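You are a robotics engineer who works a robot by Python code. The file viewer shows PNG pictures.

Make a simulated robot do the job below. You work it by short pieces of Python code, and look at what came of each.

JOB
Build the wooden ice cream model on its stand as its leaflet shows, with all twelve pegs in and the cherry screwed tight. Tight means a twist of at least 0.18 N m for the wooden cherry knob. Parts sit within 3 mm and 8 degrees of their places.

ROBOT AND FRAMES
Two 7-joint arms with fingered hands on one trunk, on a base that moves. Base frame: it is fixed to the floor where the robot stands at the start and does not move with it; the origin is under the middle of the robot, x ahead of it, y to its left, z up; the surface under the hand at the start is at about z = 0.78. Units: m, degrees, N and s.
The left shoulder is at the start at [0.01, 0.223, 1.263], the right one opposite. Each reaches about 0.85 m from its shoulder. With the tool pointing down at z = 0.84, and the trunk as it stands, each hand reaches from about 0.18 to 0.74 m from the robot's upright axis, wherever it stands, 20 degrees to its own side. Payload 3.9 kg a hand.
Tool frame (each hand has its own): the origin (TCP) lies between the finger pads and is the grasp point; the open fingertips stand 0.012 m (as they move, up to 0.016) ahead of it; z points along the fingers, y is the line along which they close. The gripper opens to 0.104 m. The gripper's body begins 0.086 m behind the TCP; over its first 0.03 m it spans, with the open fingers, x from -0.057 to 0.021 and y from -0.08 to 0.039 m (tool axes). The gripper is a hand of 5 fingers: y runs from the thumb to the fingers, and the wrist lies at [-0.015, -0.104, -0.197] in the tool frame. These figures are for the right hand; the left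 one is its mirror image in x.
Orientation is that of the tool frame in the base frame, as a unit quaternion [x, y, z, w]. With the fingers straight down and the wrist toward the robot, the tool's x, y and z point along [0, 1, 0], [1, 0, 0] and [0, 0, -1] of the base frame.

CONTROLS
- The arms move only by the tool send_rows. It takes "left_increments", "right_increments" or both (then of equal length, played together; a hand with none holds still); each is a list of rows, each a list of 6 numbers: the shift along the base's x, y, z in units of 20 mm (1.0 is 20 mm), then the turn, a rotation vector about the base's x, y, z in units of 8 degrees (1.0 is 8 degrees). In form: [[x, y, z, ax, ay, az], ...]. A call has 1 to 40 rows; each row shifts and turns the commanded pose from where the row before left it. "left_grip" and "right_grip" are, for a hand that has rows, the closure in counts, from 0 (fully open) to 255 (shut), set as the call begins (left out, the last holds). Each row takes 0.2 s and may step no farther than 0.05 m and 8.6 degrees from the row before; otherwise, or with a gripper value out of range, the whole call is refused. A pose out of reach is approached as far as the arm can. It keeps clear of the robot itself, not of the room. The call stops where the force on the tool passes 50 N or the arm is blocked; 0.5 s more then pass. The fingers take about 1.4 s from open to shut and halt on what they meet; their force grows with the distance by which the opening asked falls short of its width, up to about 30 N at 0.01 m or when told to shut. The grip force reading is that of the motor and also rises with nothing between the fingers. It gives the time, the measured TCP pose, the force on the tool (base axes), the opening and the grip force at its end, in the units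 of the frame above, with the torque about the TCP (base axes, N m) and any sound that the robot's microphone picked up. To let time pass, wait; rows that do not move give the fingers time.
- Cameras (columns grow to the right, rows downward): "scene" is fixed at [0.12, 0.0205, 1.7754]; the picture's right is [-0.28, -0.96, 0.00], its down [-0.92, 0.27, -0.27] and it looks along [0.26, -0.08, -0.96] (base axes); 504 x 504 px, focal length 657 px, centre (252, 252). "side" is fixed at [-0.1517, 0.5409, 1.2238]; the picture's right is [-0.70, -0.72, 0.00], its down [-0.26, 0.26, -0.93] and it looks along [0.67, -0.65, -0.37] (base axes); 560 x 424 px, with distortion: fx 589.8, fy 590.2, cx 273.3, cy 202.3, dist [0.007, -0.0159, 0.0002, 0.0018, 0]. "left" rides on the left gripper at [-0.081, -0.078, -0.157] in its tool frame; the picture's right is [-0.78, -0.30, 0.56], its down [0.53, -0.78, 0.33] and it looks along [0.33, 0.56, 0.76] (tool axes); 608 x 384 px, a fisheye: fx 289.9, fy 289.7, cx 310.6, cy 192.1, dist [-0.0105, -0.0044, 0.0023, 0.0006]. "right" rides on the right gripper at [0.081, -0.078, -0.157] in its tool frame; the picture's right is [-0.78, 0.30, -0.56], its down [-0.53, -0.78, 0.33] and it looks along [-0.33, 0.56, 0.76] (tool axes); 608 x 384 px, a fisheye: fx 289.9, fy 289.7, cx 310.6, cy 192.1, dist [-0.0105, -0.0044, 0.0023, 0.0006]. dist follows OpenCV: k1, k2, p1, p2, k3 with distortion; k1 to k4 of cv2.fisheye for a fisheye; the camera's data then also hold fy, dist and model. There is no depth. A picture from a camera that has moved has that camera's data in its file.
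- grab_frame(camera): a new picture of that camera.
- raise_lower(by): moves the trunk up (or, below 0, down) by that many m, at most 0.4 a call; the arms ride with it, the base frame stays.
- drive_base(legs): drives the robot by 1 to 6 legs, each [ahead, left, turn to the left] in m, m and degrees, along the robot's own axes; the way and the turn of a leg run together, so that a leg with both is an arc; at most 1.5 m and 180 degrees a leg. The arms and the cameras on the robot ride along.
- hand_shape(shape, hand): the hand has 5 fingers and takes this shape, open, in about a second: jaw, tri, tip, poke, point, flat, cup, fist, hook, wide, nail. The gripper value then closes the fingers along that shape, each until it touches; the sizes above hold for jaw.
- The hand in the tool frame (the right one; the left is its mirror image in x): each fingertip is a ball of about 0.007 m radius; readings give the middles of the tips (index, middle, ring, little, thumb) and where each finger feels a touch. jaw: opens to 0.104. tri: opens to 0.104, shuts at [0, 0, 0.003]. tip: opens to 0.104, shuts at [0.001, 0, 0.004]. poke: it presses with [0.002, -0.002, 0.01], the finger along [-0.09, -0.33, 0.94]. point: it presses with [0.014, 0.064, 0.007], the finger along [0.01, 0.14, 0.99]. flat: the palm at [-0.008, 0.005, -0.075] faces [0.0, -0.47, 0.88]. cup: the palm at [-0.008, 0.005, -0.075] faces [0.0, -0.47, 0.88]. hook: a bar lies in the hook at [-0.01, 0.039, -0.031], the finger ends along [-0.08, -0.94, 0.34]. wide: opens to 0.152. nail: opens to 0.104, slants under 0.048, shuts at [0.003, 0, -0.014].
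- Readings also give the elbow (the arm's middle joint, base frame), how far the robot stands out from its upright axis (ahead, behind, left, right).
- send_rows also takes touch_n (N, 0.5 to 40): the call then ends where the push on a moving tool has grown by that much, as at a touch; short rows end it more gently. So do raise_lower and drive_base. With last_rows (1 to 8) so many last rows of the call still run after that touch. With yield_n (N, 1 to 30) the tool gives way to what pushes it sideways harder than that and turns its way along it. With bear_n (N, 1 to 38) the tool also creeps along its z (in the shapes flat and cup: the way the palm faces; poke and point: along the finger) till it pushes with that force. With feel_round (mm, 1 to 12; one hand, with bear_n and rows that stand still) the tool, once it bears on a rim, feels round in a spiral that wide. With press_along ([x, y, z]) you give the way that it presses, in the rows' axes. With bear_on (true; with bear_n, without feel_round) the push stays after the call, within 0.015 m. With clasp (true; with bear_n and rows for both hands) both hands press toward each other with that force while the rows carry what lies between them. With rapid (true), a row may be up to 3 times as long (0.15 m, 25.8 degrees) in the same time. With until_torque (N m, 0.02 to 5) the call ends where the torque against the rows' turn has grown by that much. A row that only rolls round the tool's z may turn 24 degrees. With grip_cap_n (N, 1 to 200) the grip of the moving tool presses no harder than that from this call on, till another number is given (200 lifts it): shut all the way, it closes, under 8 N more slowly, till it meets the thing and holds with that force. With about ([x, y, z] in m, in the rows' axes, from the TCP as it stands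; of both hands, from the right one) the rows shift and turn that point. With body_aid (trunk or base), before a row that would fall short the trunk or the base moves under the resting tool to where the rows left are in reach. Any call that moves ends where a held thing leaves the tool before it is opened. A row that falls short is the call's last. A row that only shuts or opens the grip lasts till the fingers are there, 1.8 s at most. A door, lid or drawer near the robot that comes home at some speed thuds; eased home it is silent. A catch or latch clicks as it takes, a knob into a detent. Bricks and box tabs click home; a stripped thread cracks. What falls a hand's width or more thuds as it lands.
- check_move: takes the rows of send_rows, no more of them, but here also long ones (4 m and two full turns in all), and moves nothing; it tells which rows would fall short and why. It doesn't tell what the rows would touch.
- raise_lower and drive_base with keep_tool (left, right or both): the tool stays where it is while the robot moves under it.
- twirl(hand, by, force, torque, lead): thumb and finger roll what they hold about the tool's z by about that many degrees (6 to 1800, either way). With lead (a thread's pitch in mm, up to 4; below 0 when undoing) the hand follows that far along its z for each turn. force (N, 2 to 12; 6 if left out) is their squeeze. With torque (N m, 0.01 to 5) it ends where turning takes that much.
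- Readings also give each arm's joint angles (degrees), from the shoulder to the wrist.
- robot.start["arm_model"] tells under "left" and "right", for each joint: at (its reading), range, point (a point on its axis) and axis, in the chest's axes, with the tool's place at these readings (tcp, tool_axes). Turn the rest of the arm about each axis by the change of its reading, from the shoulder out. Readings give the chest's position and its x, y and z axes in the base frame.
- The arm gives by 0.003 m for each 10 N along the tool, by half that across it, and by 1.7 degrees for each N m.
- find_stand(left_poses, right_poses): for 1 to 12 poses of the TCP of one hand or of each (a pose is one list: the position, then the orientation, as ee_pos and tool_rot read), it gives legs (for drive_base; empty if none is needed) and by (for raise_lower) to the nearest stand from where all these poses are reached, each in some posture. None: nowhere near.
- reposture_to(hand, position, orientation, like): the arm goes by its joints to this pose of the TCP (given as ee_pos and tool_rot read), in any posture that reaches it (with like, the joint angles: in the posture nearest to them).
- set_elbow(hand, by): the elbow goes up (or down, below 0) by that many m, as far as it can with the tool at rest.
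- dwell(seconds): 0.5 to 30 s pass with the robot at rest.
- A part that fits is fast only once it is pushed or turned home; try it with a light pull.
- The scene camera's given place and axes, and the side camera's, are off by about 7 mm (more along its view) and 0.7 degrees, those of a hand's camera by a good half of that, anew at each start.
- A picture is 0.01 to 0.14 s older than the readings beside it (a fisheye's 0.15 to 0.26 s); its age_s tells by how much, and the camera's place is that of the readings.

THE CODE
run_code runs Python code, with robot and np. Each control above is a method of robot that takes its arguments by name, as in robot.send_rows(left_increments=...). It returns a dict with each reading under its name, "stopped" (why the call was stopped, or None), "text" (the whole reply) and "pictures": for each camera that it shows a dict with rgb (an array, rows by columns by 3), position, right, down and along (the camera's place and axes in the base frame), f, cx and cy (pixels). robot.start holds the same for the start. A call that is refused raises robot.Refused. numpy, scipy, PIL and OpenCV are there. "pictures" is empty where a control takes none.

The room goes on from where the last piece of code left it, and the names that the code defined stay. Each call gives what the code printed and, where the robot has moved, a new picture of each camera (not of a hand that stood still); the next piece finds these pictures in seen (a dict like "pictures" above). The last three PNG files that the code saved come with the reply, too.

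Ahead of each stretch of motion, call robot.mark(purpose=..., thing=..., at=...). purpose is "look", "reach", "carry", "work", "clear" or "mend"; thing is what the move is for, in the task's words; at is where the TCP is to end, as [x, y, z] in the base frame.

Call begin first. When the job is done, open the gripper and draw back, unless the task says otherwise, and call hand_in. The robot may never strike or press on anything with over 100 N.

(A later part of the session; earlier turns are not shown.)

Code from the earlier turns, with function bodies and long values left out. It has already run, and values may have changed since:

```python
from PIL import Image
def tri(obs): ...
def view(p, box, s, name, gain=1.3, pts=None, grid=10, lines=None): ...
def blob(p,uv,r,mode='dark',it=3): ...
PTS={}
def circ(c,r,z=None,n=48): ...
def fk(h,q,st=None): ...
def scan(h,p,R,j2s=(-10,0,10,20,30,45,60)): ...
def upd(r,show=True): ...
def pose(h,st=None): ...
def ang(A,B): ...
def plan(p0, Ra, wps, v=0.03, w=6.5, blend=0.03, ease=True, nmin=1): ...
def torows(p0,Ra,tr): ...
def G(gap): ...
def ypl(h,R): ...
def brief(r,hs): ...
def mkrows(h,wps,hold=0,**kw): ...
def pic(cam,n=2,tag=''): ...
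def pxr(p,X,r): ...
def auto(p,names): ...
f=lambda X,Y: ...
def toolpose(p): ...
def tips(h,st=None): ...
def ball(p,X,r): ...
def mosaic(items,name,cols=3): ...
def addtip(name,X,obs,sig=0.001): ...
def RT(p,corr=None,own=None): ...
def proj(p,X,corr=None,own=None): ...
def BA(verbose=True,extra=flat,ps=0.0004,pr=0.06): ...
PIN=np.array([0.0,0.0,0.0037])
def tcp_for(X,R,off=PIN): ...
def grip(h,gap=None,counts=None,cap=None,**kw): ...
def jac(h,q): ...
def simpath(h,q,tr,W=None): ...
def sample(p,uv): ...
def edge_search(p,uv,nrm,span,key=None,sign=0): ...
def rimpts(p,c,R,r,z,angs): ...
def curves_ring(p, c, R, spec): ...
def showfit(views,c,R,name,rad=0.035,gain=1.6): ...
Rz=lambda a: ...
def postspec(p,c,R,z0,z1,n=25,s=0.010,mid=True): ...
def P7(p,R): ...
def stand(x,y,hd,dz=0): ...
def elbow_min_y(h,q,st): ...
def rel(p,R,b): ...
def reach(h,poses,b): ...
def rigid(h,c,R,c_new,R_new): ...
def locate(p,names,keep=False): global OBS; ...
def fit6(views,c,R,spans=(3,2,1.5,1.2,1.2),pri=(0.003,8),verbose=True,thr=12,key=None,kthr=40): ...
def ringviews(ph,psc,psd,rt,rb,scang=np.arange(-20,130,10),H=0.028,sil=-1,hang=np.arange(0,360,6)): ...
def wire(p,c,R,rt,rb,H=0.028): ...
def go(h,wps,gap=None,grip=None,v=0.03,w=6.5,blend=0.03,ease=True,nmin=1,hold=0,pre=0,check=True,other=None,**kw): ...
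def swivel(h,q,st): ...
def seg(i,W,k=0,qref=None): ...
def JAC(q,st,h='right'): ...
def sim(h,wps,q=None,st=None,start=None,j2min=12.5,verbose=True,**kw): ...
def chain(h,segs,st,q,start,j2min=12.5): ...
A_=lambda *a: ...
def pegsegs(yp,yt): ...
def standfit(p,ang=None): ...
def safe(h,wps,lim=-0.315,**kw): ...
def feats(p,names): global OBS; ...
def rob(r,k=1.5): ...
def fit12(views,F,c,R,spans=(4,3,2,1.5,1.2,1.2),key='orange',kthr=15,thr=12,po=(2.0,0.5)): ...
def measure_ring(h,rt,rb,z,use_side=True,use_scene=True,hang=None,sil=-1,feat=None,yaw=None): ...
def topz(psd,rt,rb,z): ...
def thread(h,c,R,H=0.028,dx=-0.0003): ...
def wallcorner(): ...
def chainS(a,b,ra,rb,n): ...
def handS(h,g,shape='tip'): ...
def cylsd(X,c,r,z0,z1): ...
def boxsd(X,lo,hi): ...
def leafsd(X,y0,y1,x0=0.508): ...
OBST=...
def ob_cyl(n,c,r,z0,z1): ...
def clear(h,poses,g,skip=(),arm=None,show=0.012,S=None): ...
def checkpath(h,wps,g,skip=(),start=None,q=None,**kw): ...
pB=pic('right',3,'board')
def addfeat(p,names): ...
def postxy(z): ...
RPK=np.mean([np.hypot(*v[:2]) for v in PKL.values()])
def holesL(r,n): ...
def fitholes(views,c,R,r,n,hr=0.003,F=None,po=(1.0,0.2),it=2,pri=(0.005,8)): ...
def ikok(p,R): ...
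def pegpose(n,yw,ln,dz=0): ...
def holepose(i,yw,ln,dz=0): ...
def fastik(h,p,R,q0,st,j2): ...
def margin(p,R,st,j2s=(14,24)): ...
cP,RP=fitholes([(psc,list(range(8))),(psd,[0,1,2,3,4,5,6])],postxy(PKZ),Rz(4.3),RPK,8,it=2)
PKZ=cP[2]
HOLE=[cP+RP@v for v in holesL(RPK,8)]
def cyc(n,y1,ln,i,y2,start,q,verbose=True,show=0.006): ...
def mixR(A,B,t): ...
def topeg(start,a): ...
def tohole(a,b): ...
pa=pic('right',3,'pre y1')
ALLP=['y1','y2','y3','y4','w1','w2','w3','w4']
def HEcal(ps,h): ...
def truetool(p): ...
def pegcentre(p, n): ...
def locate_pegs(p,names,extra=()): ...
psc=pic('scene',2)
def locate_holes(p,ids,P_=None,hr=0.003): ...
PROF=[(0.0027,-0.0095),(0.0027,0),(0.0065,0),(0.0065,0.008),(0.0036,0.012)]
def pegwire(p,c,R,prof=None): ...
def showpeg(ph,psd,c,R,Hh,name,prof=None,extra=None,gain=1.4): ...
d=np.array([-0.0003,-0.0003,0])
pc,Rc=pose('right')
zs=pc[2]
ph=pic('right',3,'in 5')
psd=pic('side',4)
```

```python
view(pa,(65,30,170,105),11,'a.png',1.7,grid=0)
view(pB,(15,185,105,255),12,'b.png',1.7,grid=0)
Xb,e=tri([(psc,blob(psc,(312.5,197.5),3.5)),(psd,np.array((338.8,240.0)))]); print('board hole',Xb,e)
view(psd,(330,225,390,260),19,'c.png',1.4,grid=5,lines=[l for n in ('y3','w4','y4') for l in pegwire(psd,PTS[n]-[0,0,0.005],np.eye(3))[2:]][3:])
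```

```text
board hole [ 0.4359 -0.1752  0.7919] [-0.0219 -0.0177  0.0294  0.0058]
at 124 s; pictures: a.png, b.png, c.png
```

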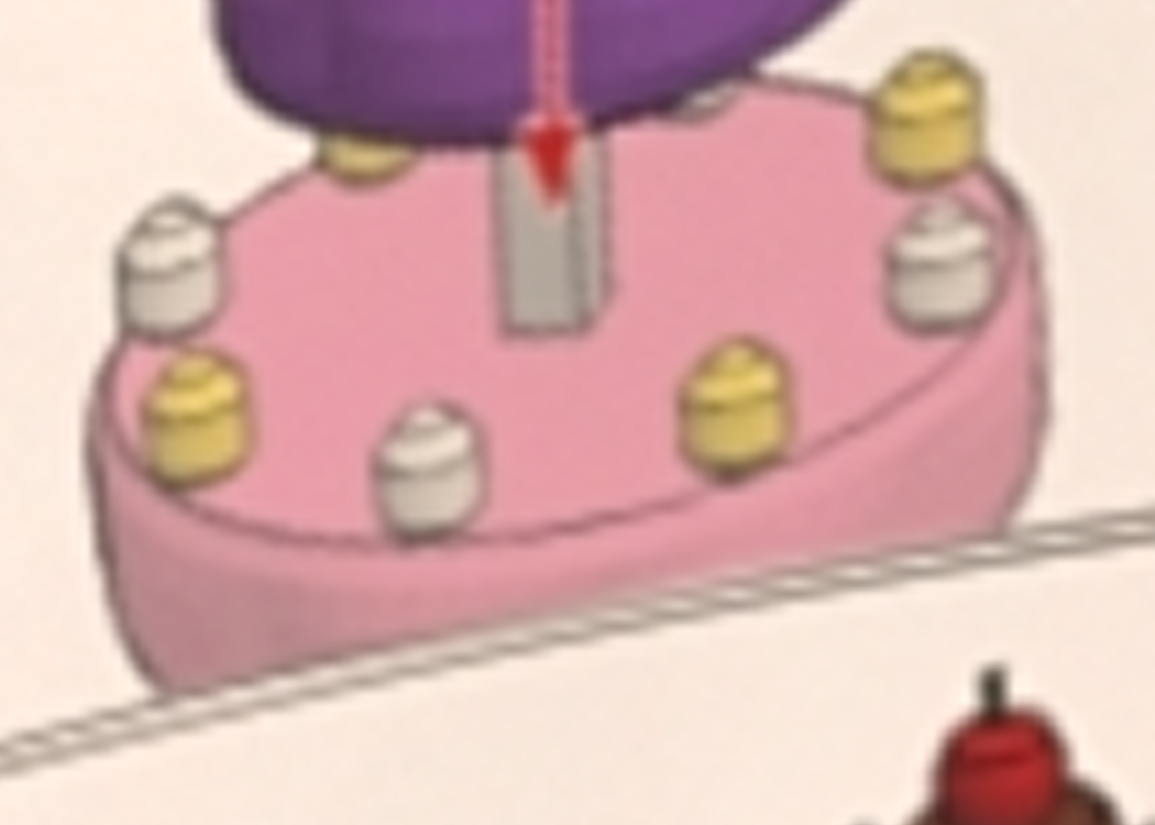

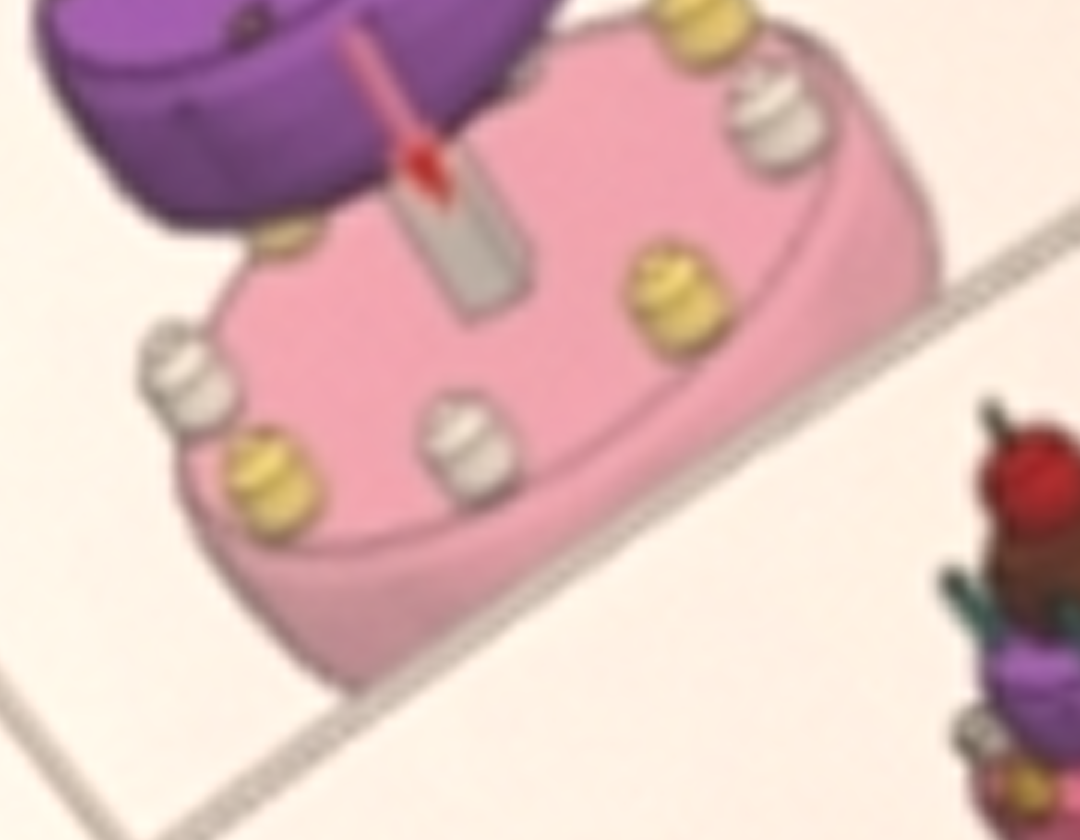

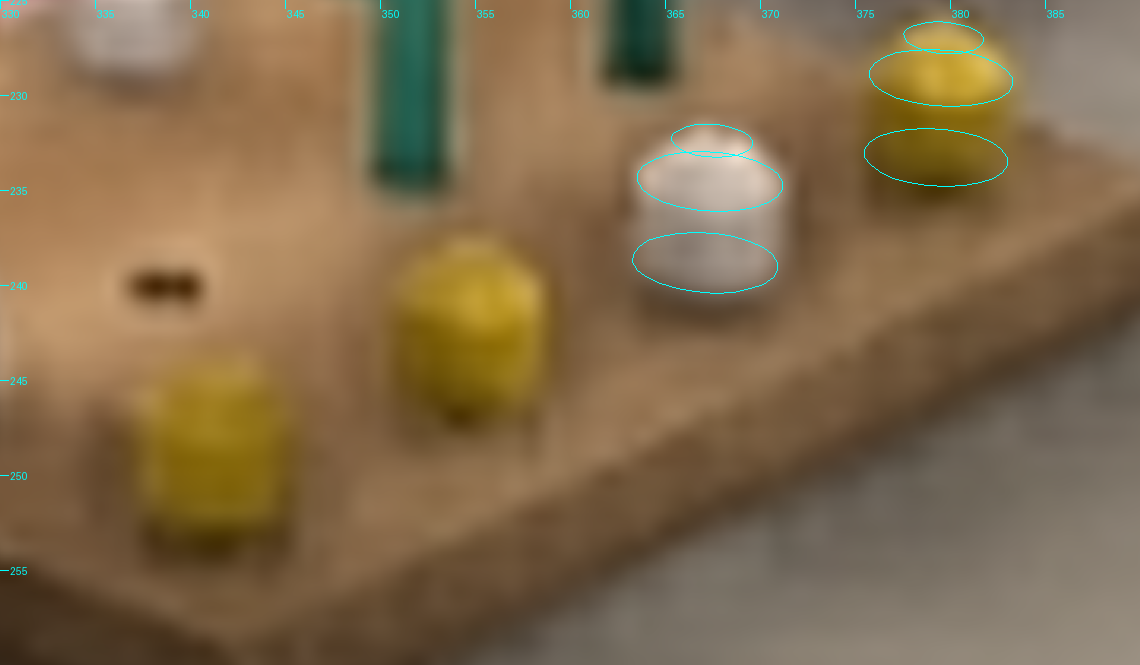

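```python
pc,Rc=pose('right'); zs=pc[2]
r=go('right',[(pc+[0,0,0.003],Rc)],v=0.0015,ease=False,hold=4)
ph=pic('right',3,'in 5'); psd=pic('side',4); locate_holes(ph,[0,1,2,3,4,7]); print('went',pose('right')[0][2]-zs)
showpeg(ph,psd,HOLE[5]+[0,0,0.0022],np.eye(3),HOLE[5],'a.png')
```

```text
t 125.4 right [ 0.3365 -0.0603  0.954 ] yaw/lean/pitch [-15.25  12.1   -0.43] F [1.0, -1.0, 0.6] T [-0.01, 0.02, -0.03] gap 0.0077 gf 3.5 
   q [1.0, 27.5, -9.4, 136.6, 14.9, -92.7, 45.1] elbow [0.0004, -0.2136, 0.9702] stopped None
   > left_mean force: [-0.03, -0.06, 0.01]
   > right_mean force: [0.22, -0.23, 0.28]
   > right_touch: [[0.0018, 0.0052, 0.0042], -, -, -, [0.0028, -0.0084, 0.0037]]
   > right joints allow a turn about the tool's z of: [30.0, -250.0]
   > stops so far: 1
own [-1.3  0.1 -0.6] [-0.44  0.25  0.79] {0: 0.3, 1: 0.2, 2: 0.1, 3: 0.6, 4: 0.9, 7: 0.3}
went 0.0036999999999999256
at 125 s; pictures: scene, side, a.png
```

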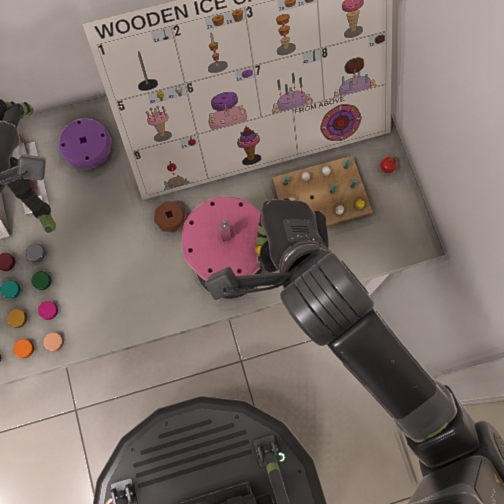

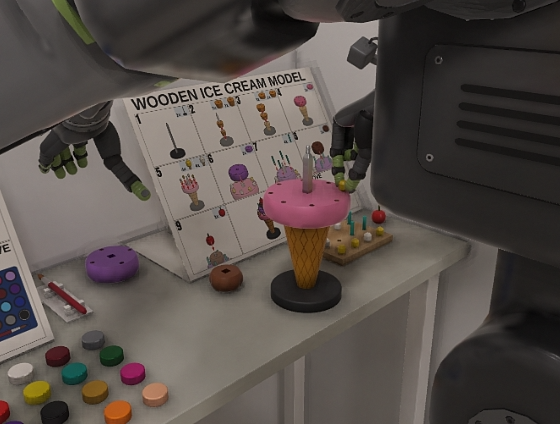

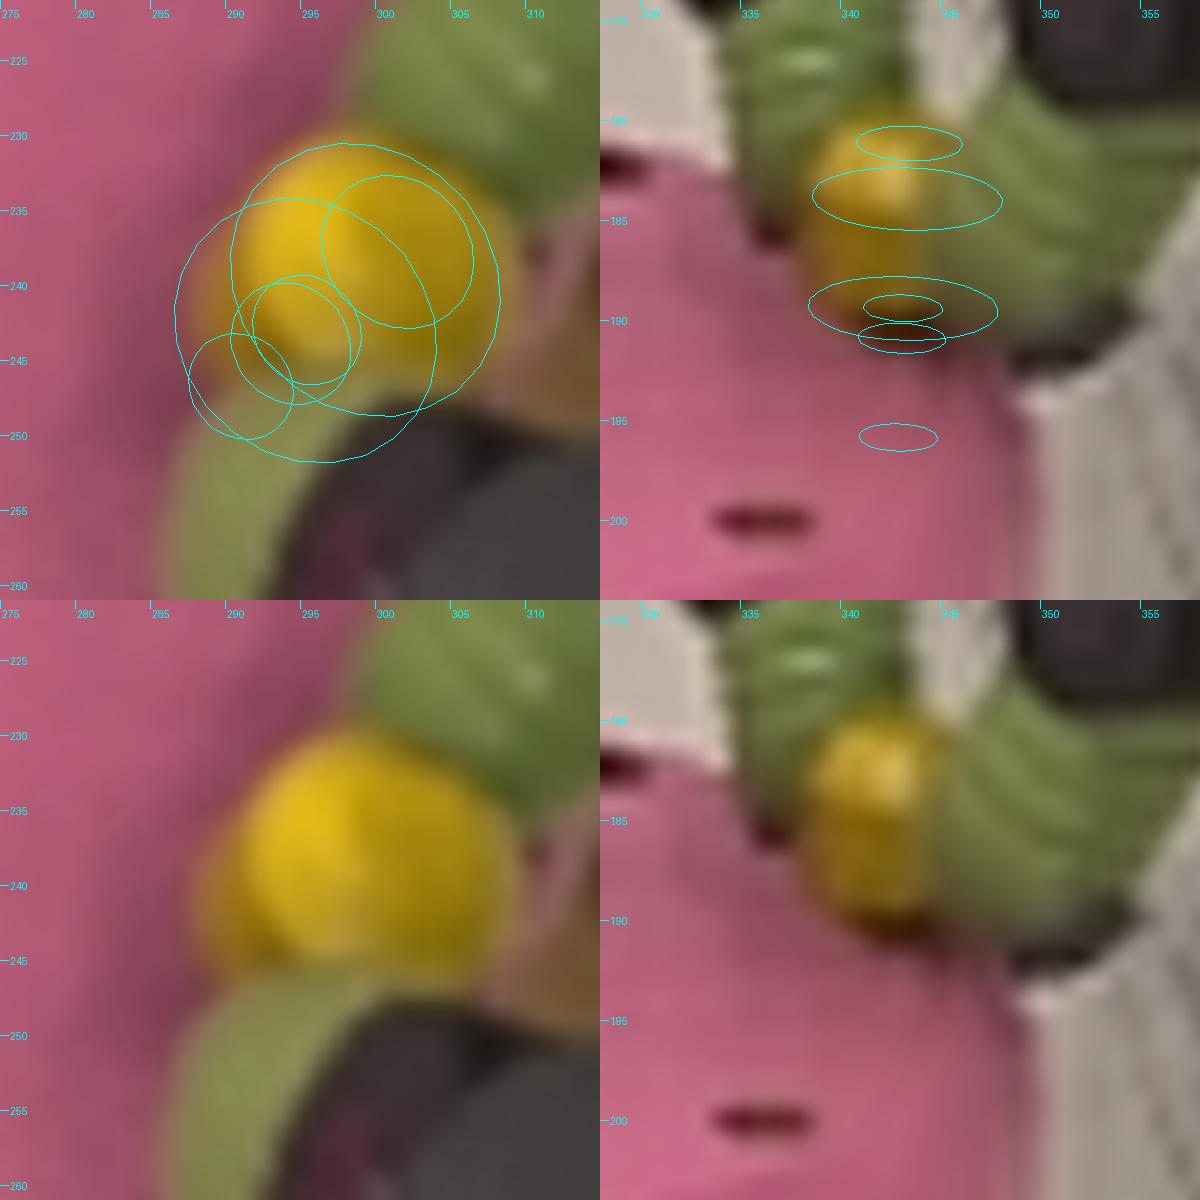

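```python
PEGZ=0.801
pc,Rc=pose('right')
r=go('right',[(pc+[0,0,-0.0025],Rc)],v=0.0015,ease=False,touch_n=2.5)
def placed(i): ob_cyl('peg%d'%i,HOLE[i],0.0066,PKZ,PKZ+0.0145)
def nextpeg(n,yw,ln,what,gap=0.025,clr=0.035,mid=None):
    a=pegpose(n,yw,ln); pc,Rc=pose('right'); pre=(a[0]+[0,0,0.028],a[1])
    wps=[(pc+[0,0,clr],Rc)]+(mid or [])+[(A_(a[0][0]*0.7+pc[0]*0.3,min(a[0][1],-0.15),0.965),mixR(Rc,a[1],0.75)),(a[0]+[0,0,0.075],a[1]),pre]
    q,o=checkpath('right',wps+[a],gap,skip=(n,'board','pink'),blend=0.015); assert min(k[2] for k in o)>-0.315
    robot.mark(purpose='reach',thing=what,at=list(a[0]))
    go('right',wps,gap=gap,pre=1,v=0.028,blend=0.015,hold=3)
    return a
a=nextpeg('w1',-45,12,'white peg'); placed(5)
pa=pic('right',3,'pre'); psd=pic('side',3); psc=pic('scene',3)
U=locate_pegs(pa,['w3','y2']); tp,tR=truetool(pa); print(a[0]-tp)
view(pa,(220,170,380,330),5,'a.png',1.5,pts=np.vstack([proj(pa,np.array([PTS[n] for n in ALLP])),proj(pa,tp+tR@PIN)]))
def repink(psc,psd,ids,sids):
    global cP,RP,HOLE
    cP,RP=fitholes([(psc,ids),(psd,sids)],cP,RP,RPK,8,it=2,pri=(0.001,1.5)); HOLE=[cP+RP@v for v in holesL(RPK,8)]
repink(psc,psd,[0,1,2,3,4,6,7],[1,2,3,4,6])
view(psd,(315,165,365,210),16,'b.png',1.3,lines=pegwire(psd,HOLE[5]+[0,0,0.002],np.eye(3))[2:])
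```

```text
t 126.6 right [ 0.3359 -0.0614  0.9501] yaw/lean/pitch [-15.25  12.1   -0.43] F [0.5, -0.4, 1.3] T [-0.06, -0.02, -0.01] gap 0.0101 gf 4.2 
   q [0.8, 27.6, -9.3, 136.5, 14.9, -92.3, 45.0] elbow [-0.0017, -0.2133, 0.9731] stopped stopped in row 2 (right hand): the force on the tool changed by as much as was asked; the commanded pose now lies on the row's line, as far along as the tool got
   > right_touch: [[0.0008, 0.0056, 0.0036], -, -, -, [0.0021, -0.0077, 0.0027]]
   > right joints allow a turn about the tool's z of: [30.0, -250.0]
   > stops so far: 1
   > stopped in row 2 (right hand): the force on the tool changed by as much as was asked; the commanded pose now lies on the row's line, as far along as the tool got
sim end q [ 11.  20.  -8.  90.  -3. -68.  60.] elbow [ 0.057 -0.175  0.967] | min elbow edge y -0.291 at x 0.05 min wrist y -0.154 limit margin [ 67  43 138   6 146  16 112]
   clear: [('w2', 10.4, 'itip', 35)]
t 131.2 right [ 0.4702 -0.175   0.8322] yaw/lean/pitch [-45.06  11.73   0.12] F [0.1, -0.3, 0.4] T [0.01, 0.01, 0.01] gap 0.026 gf 0.1 
   q [12.2, 20.8, -7.4, 95.0, -1.4, -73.6, 58.4] elbow [0.0606, -0.1783, 0.9707] stopped None
   > left_mean force: [0.13, 0.02, -0.36]
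   > right_mean force: [-0.04, -0.2, -0.22]
   > right joints allow a turn about the tool's z of: [150.0, -200.0]
   > stops so far: 1
own [-1.   0.2  0. ] [-0.01 -0.08  0.07] {'w3': 0.1, 'y2': 0.2}
[-0.0012 -0.002  -0.0283]
c [ 0.3677 -0.0187  0.9391] yaw,tiltY,tiltX [7.78 0.12 0.48] sd [0.13 0.1  0.28 0.37 0.25 0.12] own [0. 0. 0. 0. 0. 0.] err [[0.0, 0.1, 0.1, 0.1, 0.1, 0.0, 0.0], [0.2, 0.2, 0.1, 0.1, 4.8]]
at 131 s; pictures: scene, right, side, a.png, b.png
```

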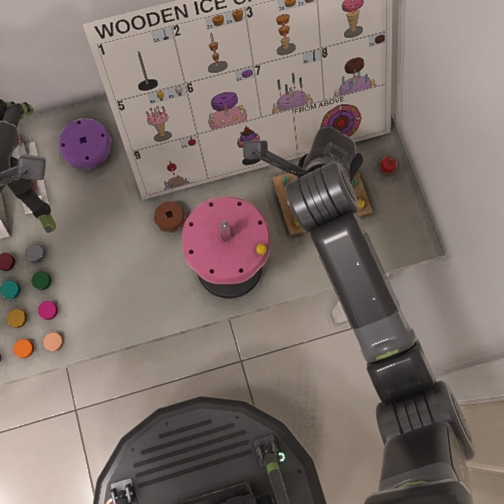

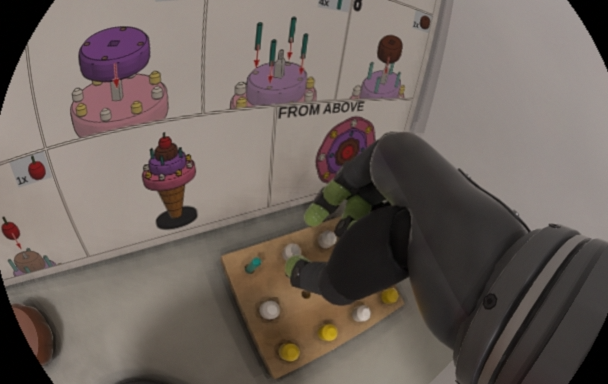

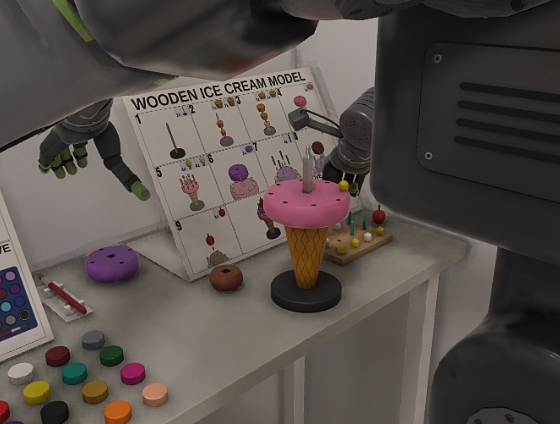

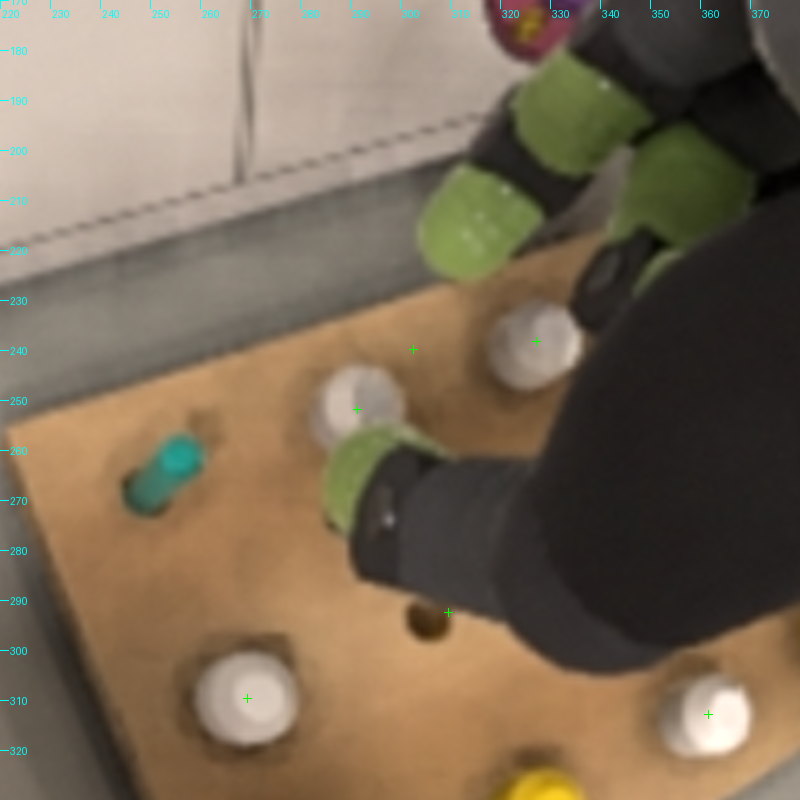

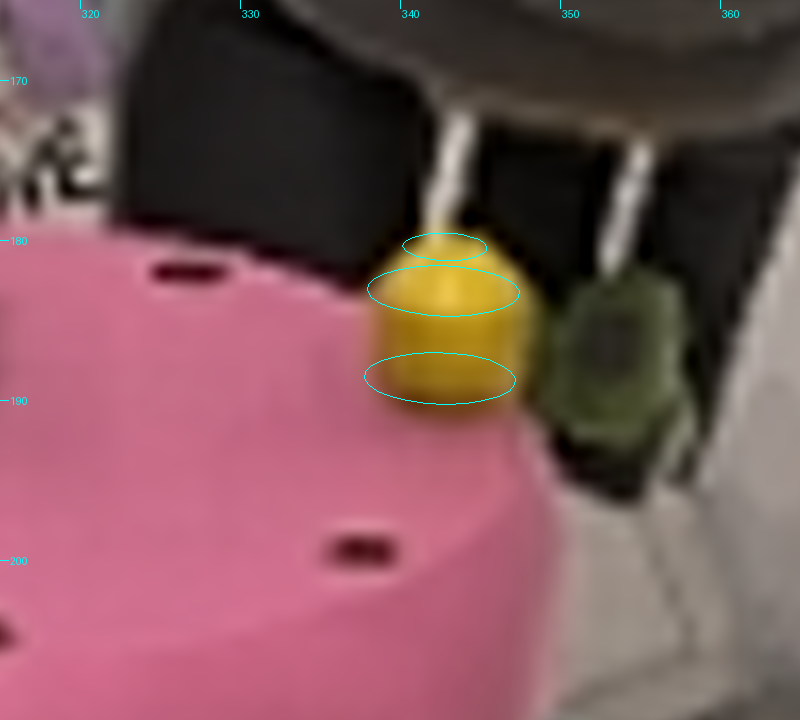

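```python
def pickpeg(n,a,tp,i,yw,ln,what,hov=0.0165,off=(0.0015,0,0)):
    pc,Rc=pose('right'); d=a[0]-tp
    go('right',[(pc+d*[1,1,0]+[0,0,-0.012],a[1]),(pc+d,a[1])],v=0.009,blend=0.003,hold=1)
    r=grip('right',counts=255,cap=8)
    assert r['right_finger_gap']>0.003
    OBST.pop(n,None); b=holepose(i,yw,ln,hov+0.002); b=(b[0]-b[1]@np.array(off),b[1]); pc,Rc=pose('right')
    wps=[(pc+[0,0,0.035],Rc),(A_(pc[0],min(pc[1],-0.145),0.94),mixR(Rc,b[1],0.4))]
    if HOLE[i][1]>-0.03: wps+=[(A_(HOLE[i][0]+np.sign(HOLE[i][0]-0.368)*0.01,-0.07,1.035),mixR(Rc,b[1],0.8)),(b[0]+[0,0,0.07 if abs(HOLE[i][0]-0.368)<0.04 else 0.03],b[1])]
    else: wps+=[(b[0]+[0,-0.015,0.018],b[1])]
    wps+=[b]
    q,o=checkpath('right',wps,0.01,blend=0.012,skip=('board','pink')); assert min(k[2] for k in o)>-0.315
    robot.mark(purpose='carry',thing=what,at=list(holepose(i,yw,ln)[0]))
    go('right',wps,v=0.026,blend=0.012,hold=3)
def lookpeg(i,ids,sids=None):
    global ph,psd,psc,cE
    ph=pic('right',3,'hover'); psd=pic('side',4); psc=pic('scene',2); locate_holes(ph,ids)
    tp,tR=truetool(ph); cE=tp+tR@(PIN+[0.0015,0,0])-[0,0,0.007]; print('guess - hole',np.round((cE-HOLE[i])*1e3,2))
    showpeg(ph,psd,cE,np.eye(3),HOLE[i],'a.png')
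    view(ph,(150,100,400,350),3.6,'b.png',1.3,pts=proj(ph,np.array(HOLE)),grid=0)
pickpeg('w1',a,tp,6,-12,12,'white peg')
lookpeg(6,[0,1,2,3,4])
```

```text
t 132.7 right [ 0.4691 -0.1771  0.8047] yaw/lean/pitch [-45.    12.02  -0.38] F [0.6, -0.2, -0.3] T [0.0, 0.06, 0.01] gap 0.026 gf 0.2 
   q [11.0, 20.0, -7.6, 91.0, -2.9, -68.2, 59.4] elbow [0.0535, -0.1732, 0.9651] stopped None
   > right_touch: [-, -, -, -, [-0.0059, -0.0223, 0.0105]]
   > right joints allow a turn about the tool's z of: [130.0, -160.0]
   > stops so far: 1
t 134.2 right [ 0.4691 -0.1771  0.8046] yaw/lean/pitch [-45.    12.02  -0.38] F [0.2, -0.5, 0.6] T [-0.01, 0.01, -0.06] gap 0.0107 gf 4.1 
   q [11.0, 20.0, -7.6, 91.0, -2.9, -68.2, 59.4] elbow [0.0535, -0.1732, 0.9651] stopped None
   > left_mean force: [0.14, 0.24, 0.05]
   > right_mean force: [0.02, -0.03, 0.26]
   > right_touch: [[0.0014, 0.0047, 0.0048], -, -, -, [0.0012, -0.0076, 0.0033]]
   > right joints allow a turn about the tool's z of: [130.0, -160.0]
   > stops so far: 1
   tips [[0.0006, 0.0091, 0.0036], [-0.009, -0.0029, -0.0508], [-0.025, -0.007, -0.058], [-0.0366, -0.0077, -0.0655], [0.0002, -0.0134, 0.0017]]
sim end q [  9.  29.  -9. 130.  22. -93.  41.] elbow [ 0.042 -0.222  0.984] | min elbow edge y -0.304 at x 0.05 min wrist y -0.167 limit margin [ 75  43 138  14 139  21 113]
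   clear: [('w2', 11.4, 'itip', 0)]
t 137.6 right [ 0.3742 -0.0711  0.9676] yaw/lean/pitch [-12.13  12.13   0.23] F [-0.2, -0.2, -0.9] T [0.02, -0.01, 0.02] gap 0.0086 gf 3.7 
   q [9.3, 28.9, -8.4, 129.8, 22.2, -93.2, 41.3] elbow [0.0409, -0.2208, 0.9836] stopped None
   > left_mean force: [0.26, 0.1, 0.21]
   > right_mean force: [-0.25, -0.18, -0.15]
   > right_touch: [[0.0021, 0.0047, 0.0043], -, -, -, [0.0011, -0.0079, 0.0022]]
   > right joints allow a turn about the tool's z of: [30.0, -230.0]
   > stops so far: 1
own [-0.6 -0.4  0.1] [-0.07 -0.07  0.04] {0: 0.2, 1: 0.0, 2: 0.2, 3: 0.2, 4: 0.2}
guess - hole [ 0.    0.82 18.77]
at 138 s; pictures: scene, right, side, a.png, b.png
```

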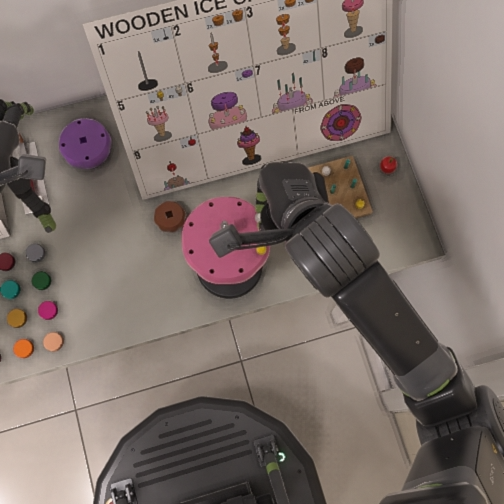

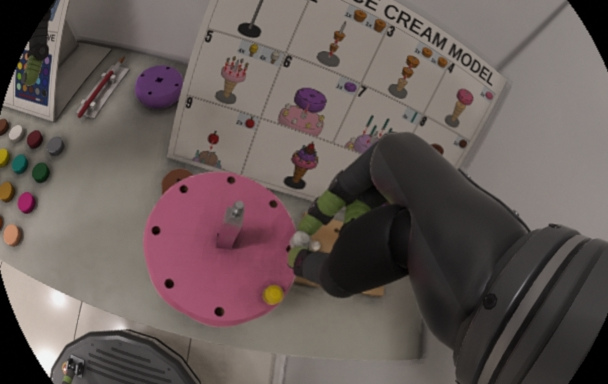

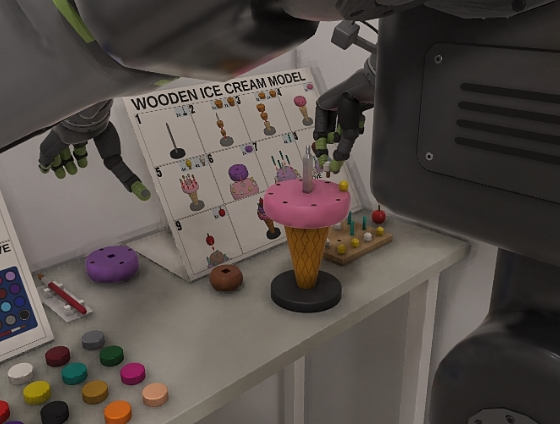

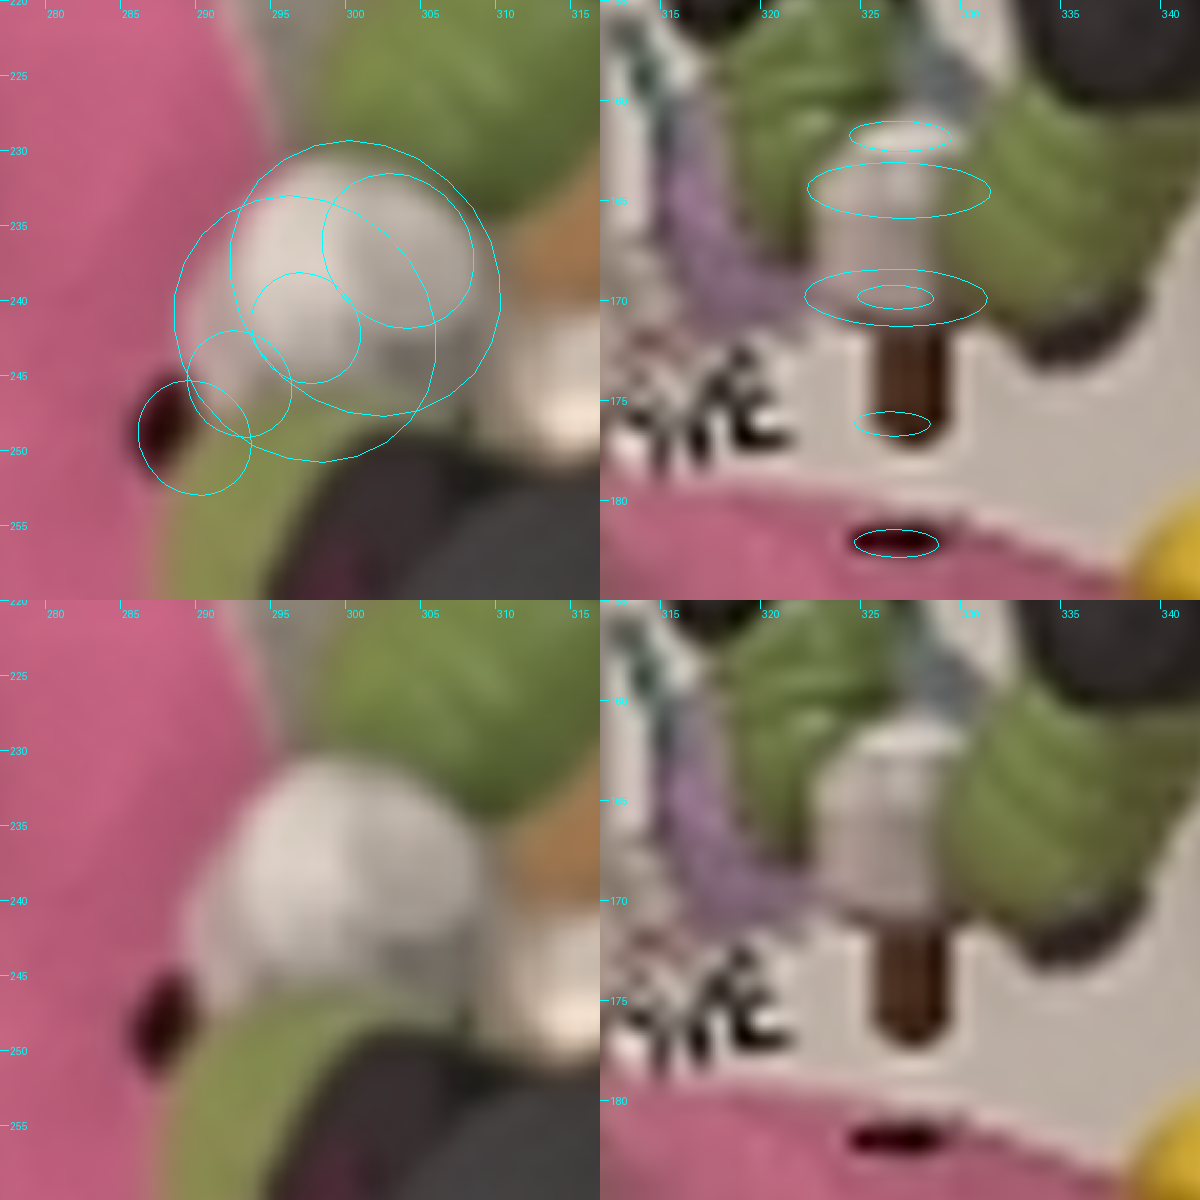

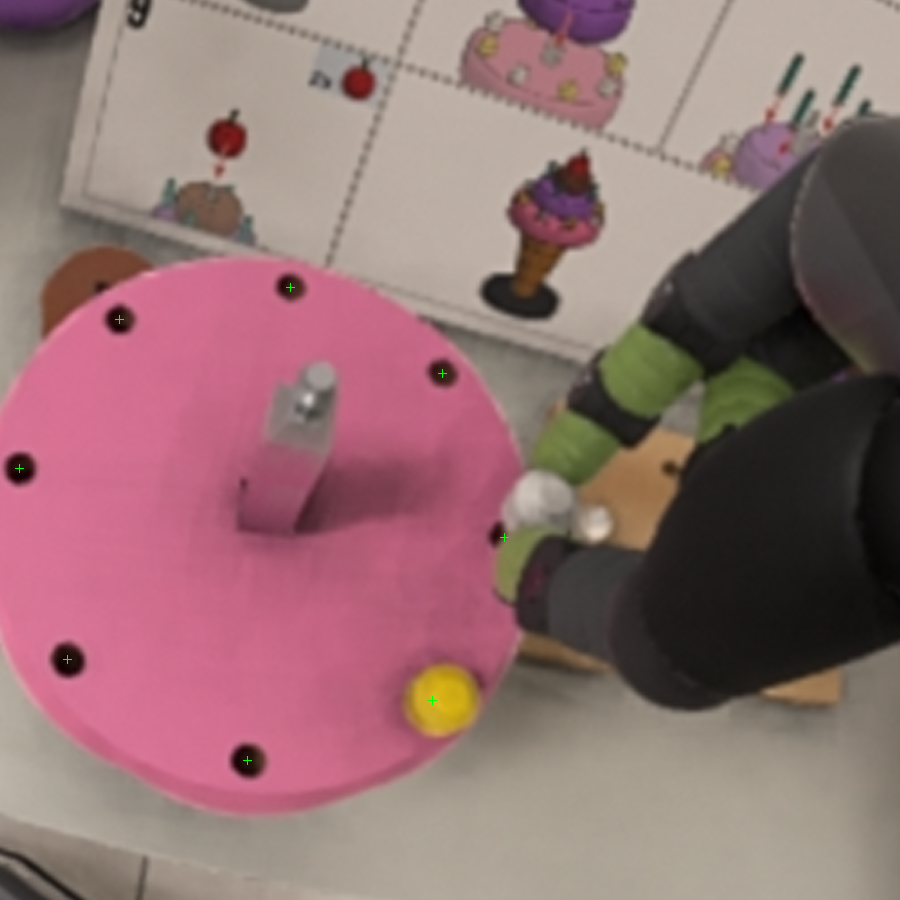

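```python
def fixpeg(i,dh,ds,tipside=0.0,H=None):
    H=HOLE[i] if H is None else H
    X,e=tri([(ph,proj(ph,cE)[0]+dh),(psd,proj(psd,cE)[0]+ds)])
    R,t=RT(psd); v=X-t; e_=np.array([v[1],-v[0],0]); e_/=np.linalg.norm(e_); X=X+e_*tipside/0.73e3
    print('peg - hole',np.round((X-H)*1e3,2),np.round(e,1)); return X
def insert(i,X,what,H=None,seat=0.002,shank=0.0095):
    H=HOLE[i] if H is None else H
    pc,Rc=pose('right'); d=H-X; zs=pc[2]; need=d[2]+seat
    robot.mark(purpose='work',thing=what,at=list(pc+[d[0],d[1],need]))
    r=go('right',[(pc+[d[0],d[1],min(-0.001,d[2]+shank+0.003)],Rc),(pc+[d[0],d[1],need-0.002],Rc)],v=0.003,blend=0.001,ease=False,touch_n=3,hold=0,check=False)
    print('went',round((pose('right')[0][2]-zs)*1e3,1),'of',round(need*1e3,1)); return r
X=fixpeg(6,(-0.1,1.2),(0.6,0.2),0.4)
r=insert(6,X,'white peg')
psd=pic('side',3); u=proj(psd,HOLE[6])[0]; view(psd,(u[0]-22,u[1]-25,u[0]+22,u[1]+12),16,'a.png',1.3,lines=pegwire(psd,HOLE[6]+[0,0,0.002],np.eye(3))[2:])
```

```text
peg - hole [-1.29  0.37 18.67] [ 0.   0.  -0.1 -0. ]
t 139.5 right [ 0.3758 -0.072   0.9522] yaw/lean/pitch [-12.13  12.13   0.23] F [0.2, -0.5, 2.5] T [0.0, 0.05, 0.0] gap 0.0086 gf 4.9 
   q [7.2, 28.7, -8.8, 128.2, 21.0, -89.7, 40.7] elbow [0.0324, -0.2179, 0.9795] stopped None
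   > right_touch: [[0.0024, 0.0051, 0.0045], -, -, -, [-0.0021, -0.0106, 0.0064]]
   > right joints allow a turn about the tool's z of: [40.0, -230.0]
   > stops so far: 1
went -15.4 of -16.7
at 140 s; pictures: scene, right, side, a.png
```

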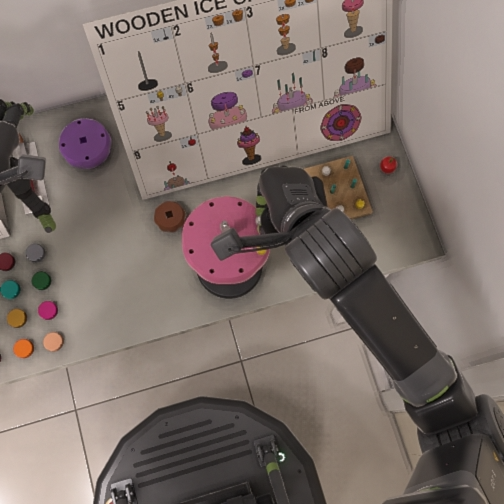

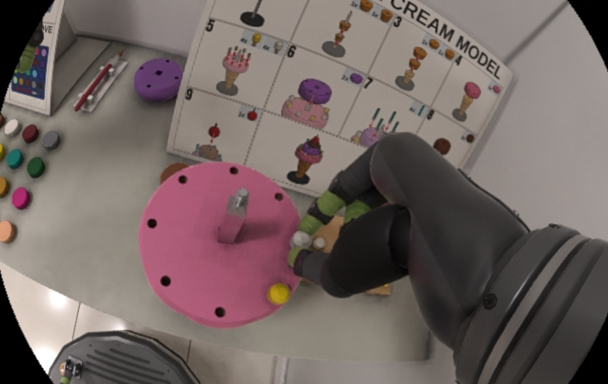

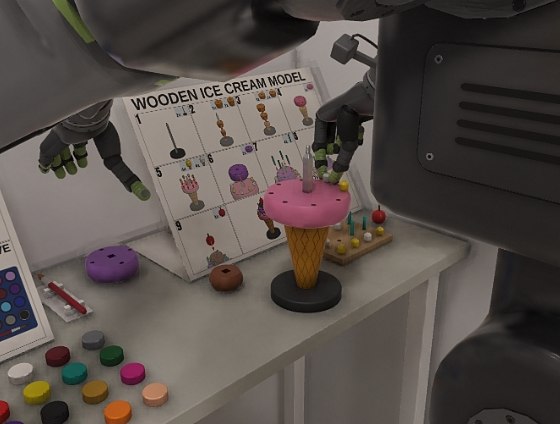

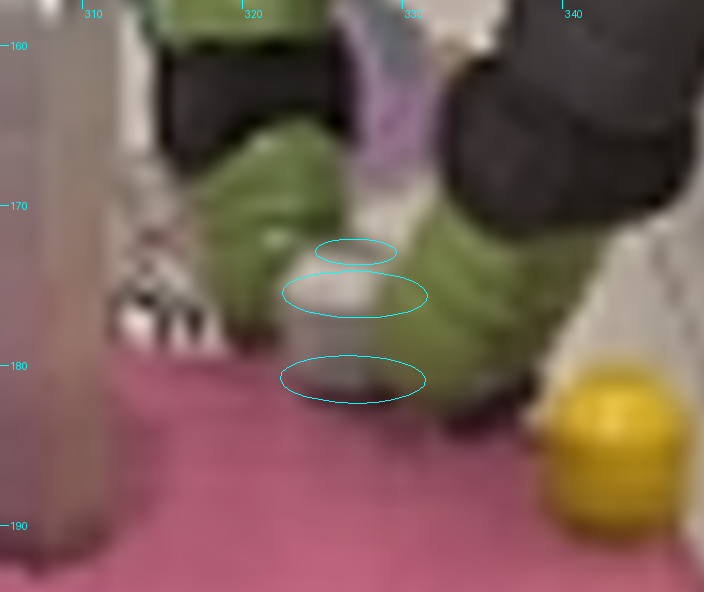

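```python
import inspect
psc=pic('scene',2); psd=pic('side',2); ph=pic('right',2)
view(psc,(0,0,504,504),2,'a.png',1.2,grid=50); view(psd,(0,0,560,424),2,'b.png',1.2,grid=50); view(ph,(0,0,608,384),1.8,'c.png',1.2,grid=50)
print(PIN,PROF)
```

```text
[0.     0.     0.0037] [(0.0027, -0.0095), (0.0027, 0), (0.0065, 0), (0.0065, 0.008), (0.0036, 0.012)]
at 140 s; pictures: a.png, b.png, c.png
```

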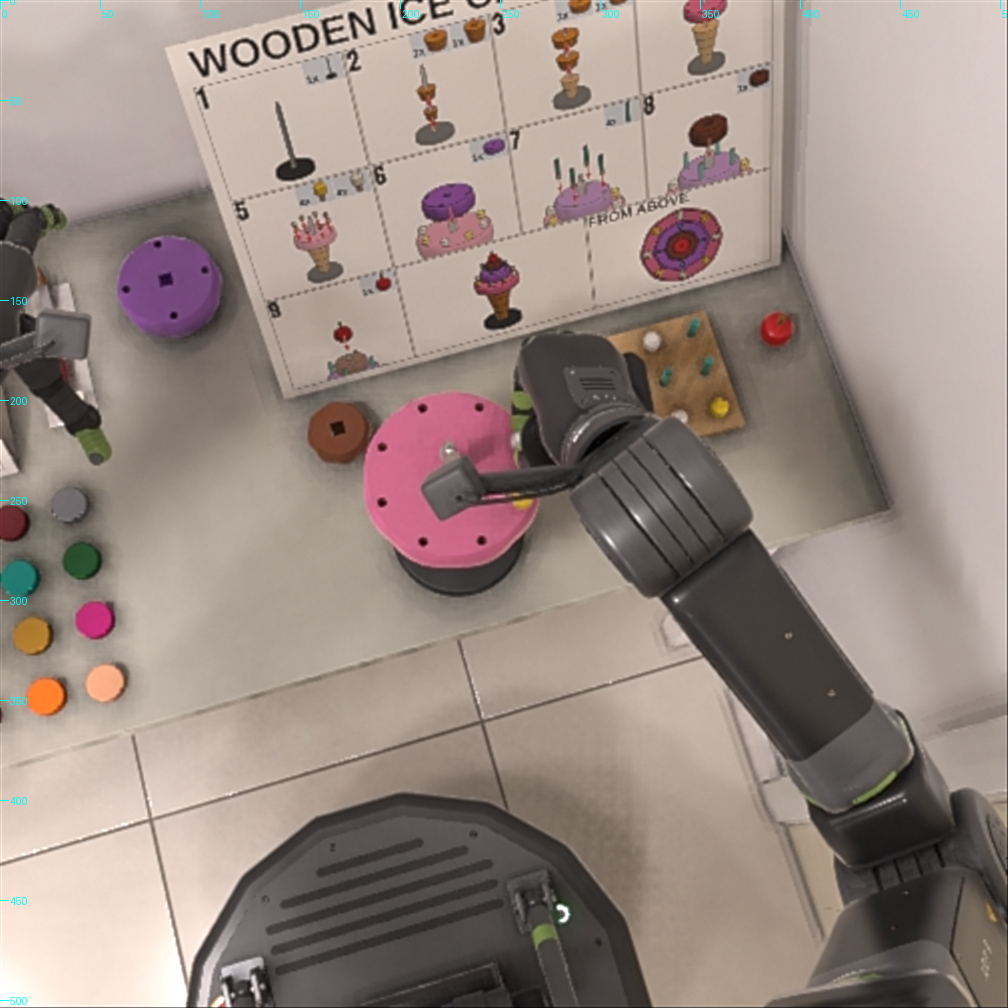

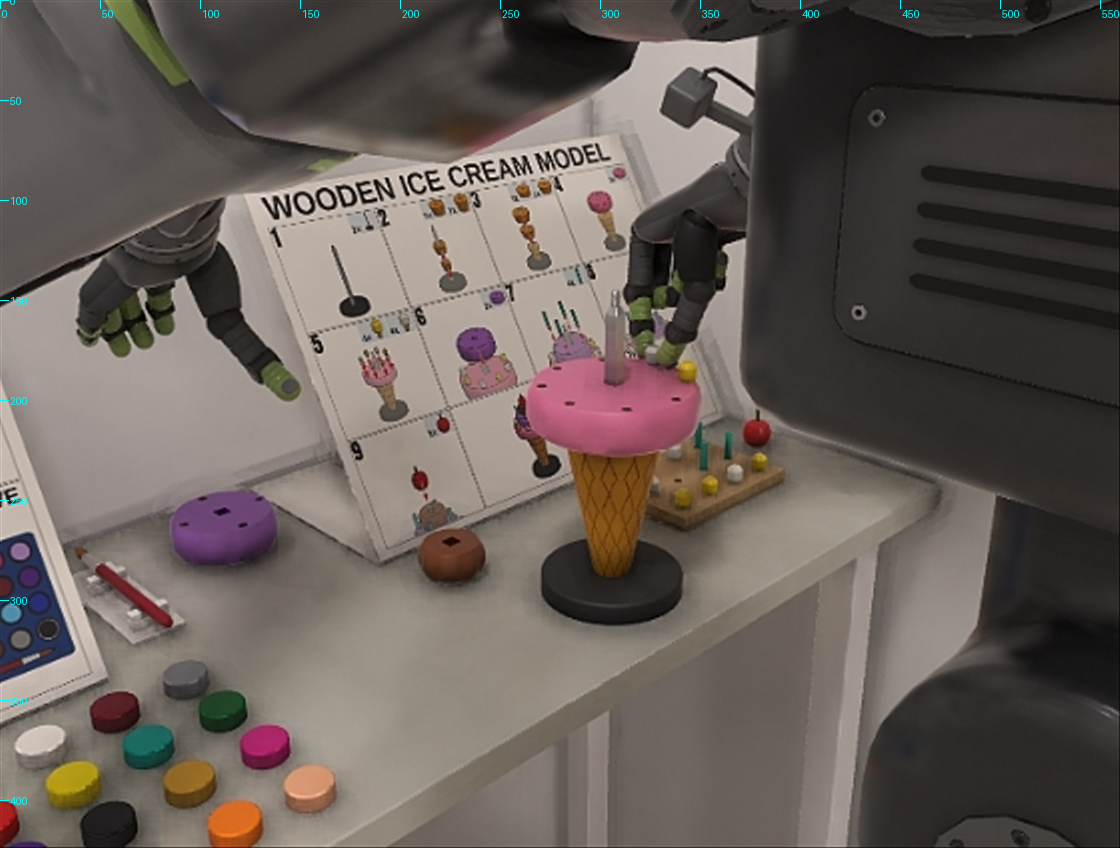

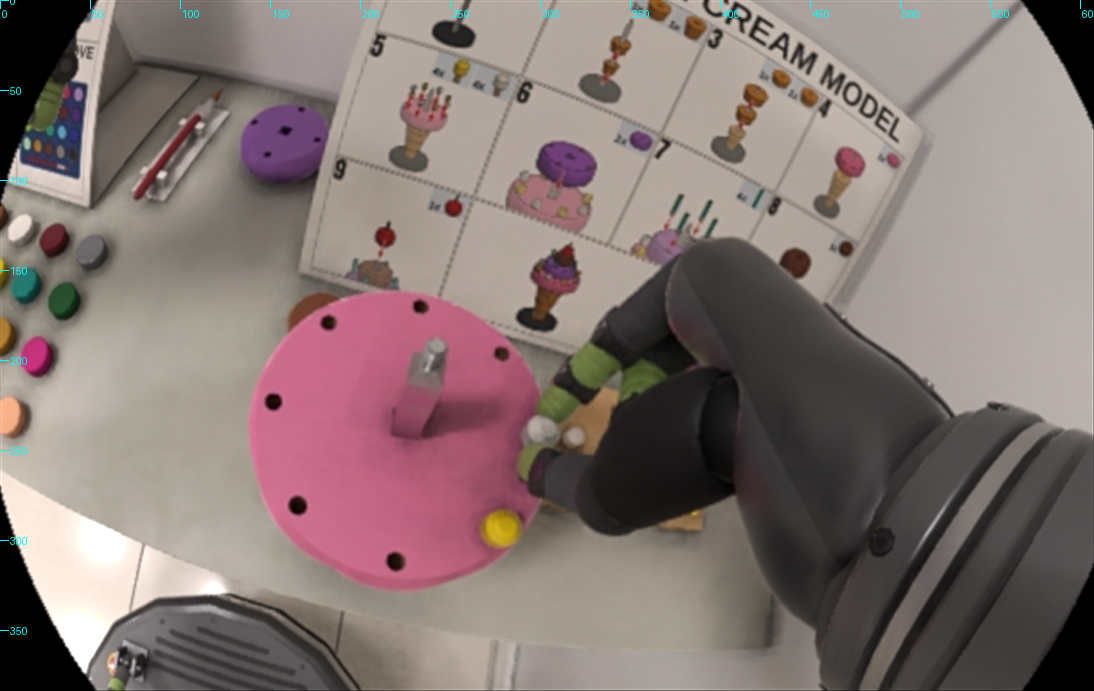

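```python
pc,Rc=pose('right')
wps=[(pc+[0,0,0.022],Rc),(pc+[0.004,-0.012,0.036],Rc)]
robot.mark(purpose='clear',thing='white peg',at=list(wps[-1][0]))
go('right',wps,gap=0.025,pre=1,v=0.02,blend=0.008)
placed(6)
robot.mark(purpose='reach',thing='yellow peg',at=list(pegpose('y2',45,12)[0]))
r=upd(robot.set_elbow(hand='right',by=-0.035),False); brief(r,['right'])
a=pegpose('y2',45,12); pc,Rc=pose('right')
wps=[(A_(a[0][0]*0.7+pc[0]*0.3,min(a[0][1],-0.15),0.965),mixR(Rc,a[1],0.75)),(a[0]+[0,0,0.075],a[1]),(a[0]+[0,0,0.028],a[1])]
q,o=checkpath('right',wps+[a],0.025,skip=('y2','board','pink'),blend=0.015)
```

```text
t 141.8 right [ 0.3796 -0.0833  0.9866] yaw/lean/pitch [-12.13  12.13   0.23] F [0.1, -0.8, -0.1] T [-0.02, -0.02, -0.03] gap 0.024 gf 0.1 
   q [11.8, 30.2, -6.1, 129.6, 25.6, -95.5, 40.3] elbow [0.0555, -0.2265, 0.9946] stopped None
   > right joints allow a turn about the tool's z of: [30.0, -230.0]
   > stops so far: 1
t 142.8 right [ 0.3803 -0.0841  0.9857] yaw/lean/pitch [-12.06  12.14   0.22] F [-0.2, -0.1, 0.1] T [0.0, -0.03, 0.02] gap 0.024 gf 0.1 
   q [11.4, 15.9, 2.3, 129.6, 17.8, -101.3, 26.0] elbow [0.0583, -0.1555, 0.9597] stopped None
   > stops so far: 1
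sim end q [ 14.  26.   3.  79.  60. -81. -50.] elbow [ 0.069 -0.208  0.983] | min elbow edge y -0.305 at x 0.07 min wrist y -0.255 limit margin [ 77  40 136  16 103  15 122]
   clear: [('y3', 9.7, 'ttip', 24), ('w3', 10.5, 'itip', 23)]
at 143 s; pictures: scene, right, side
```

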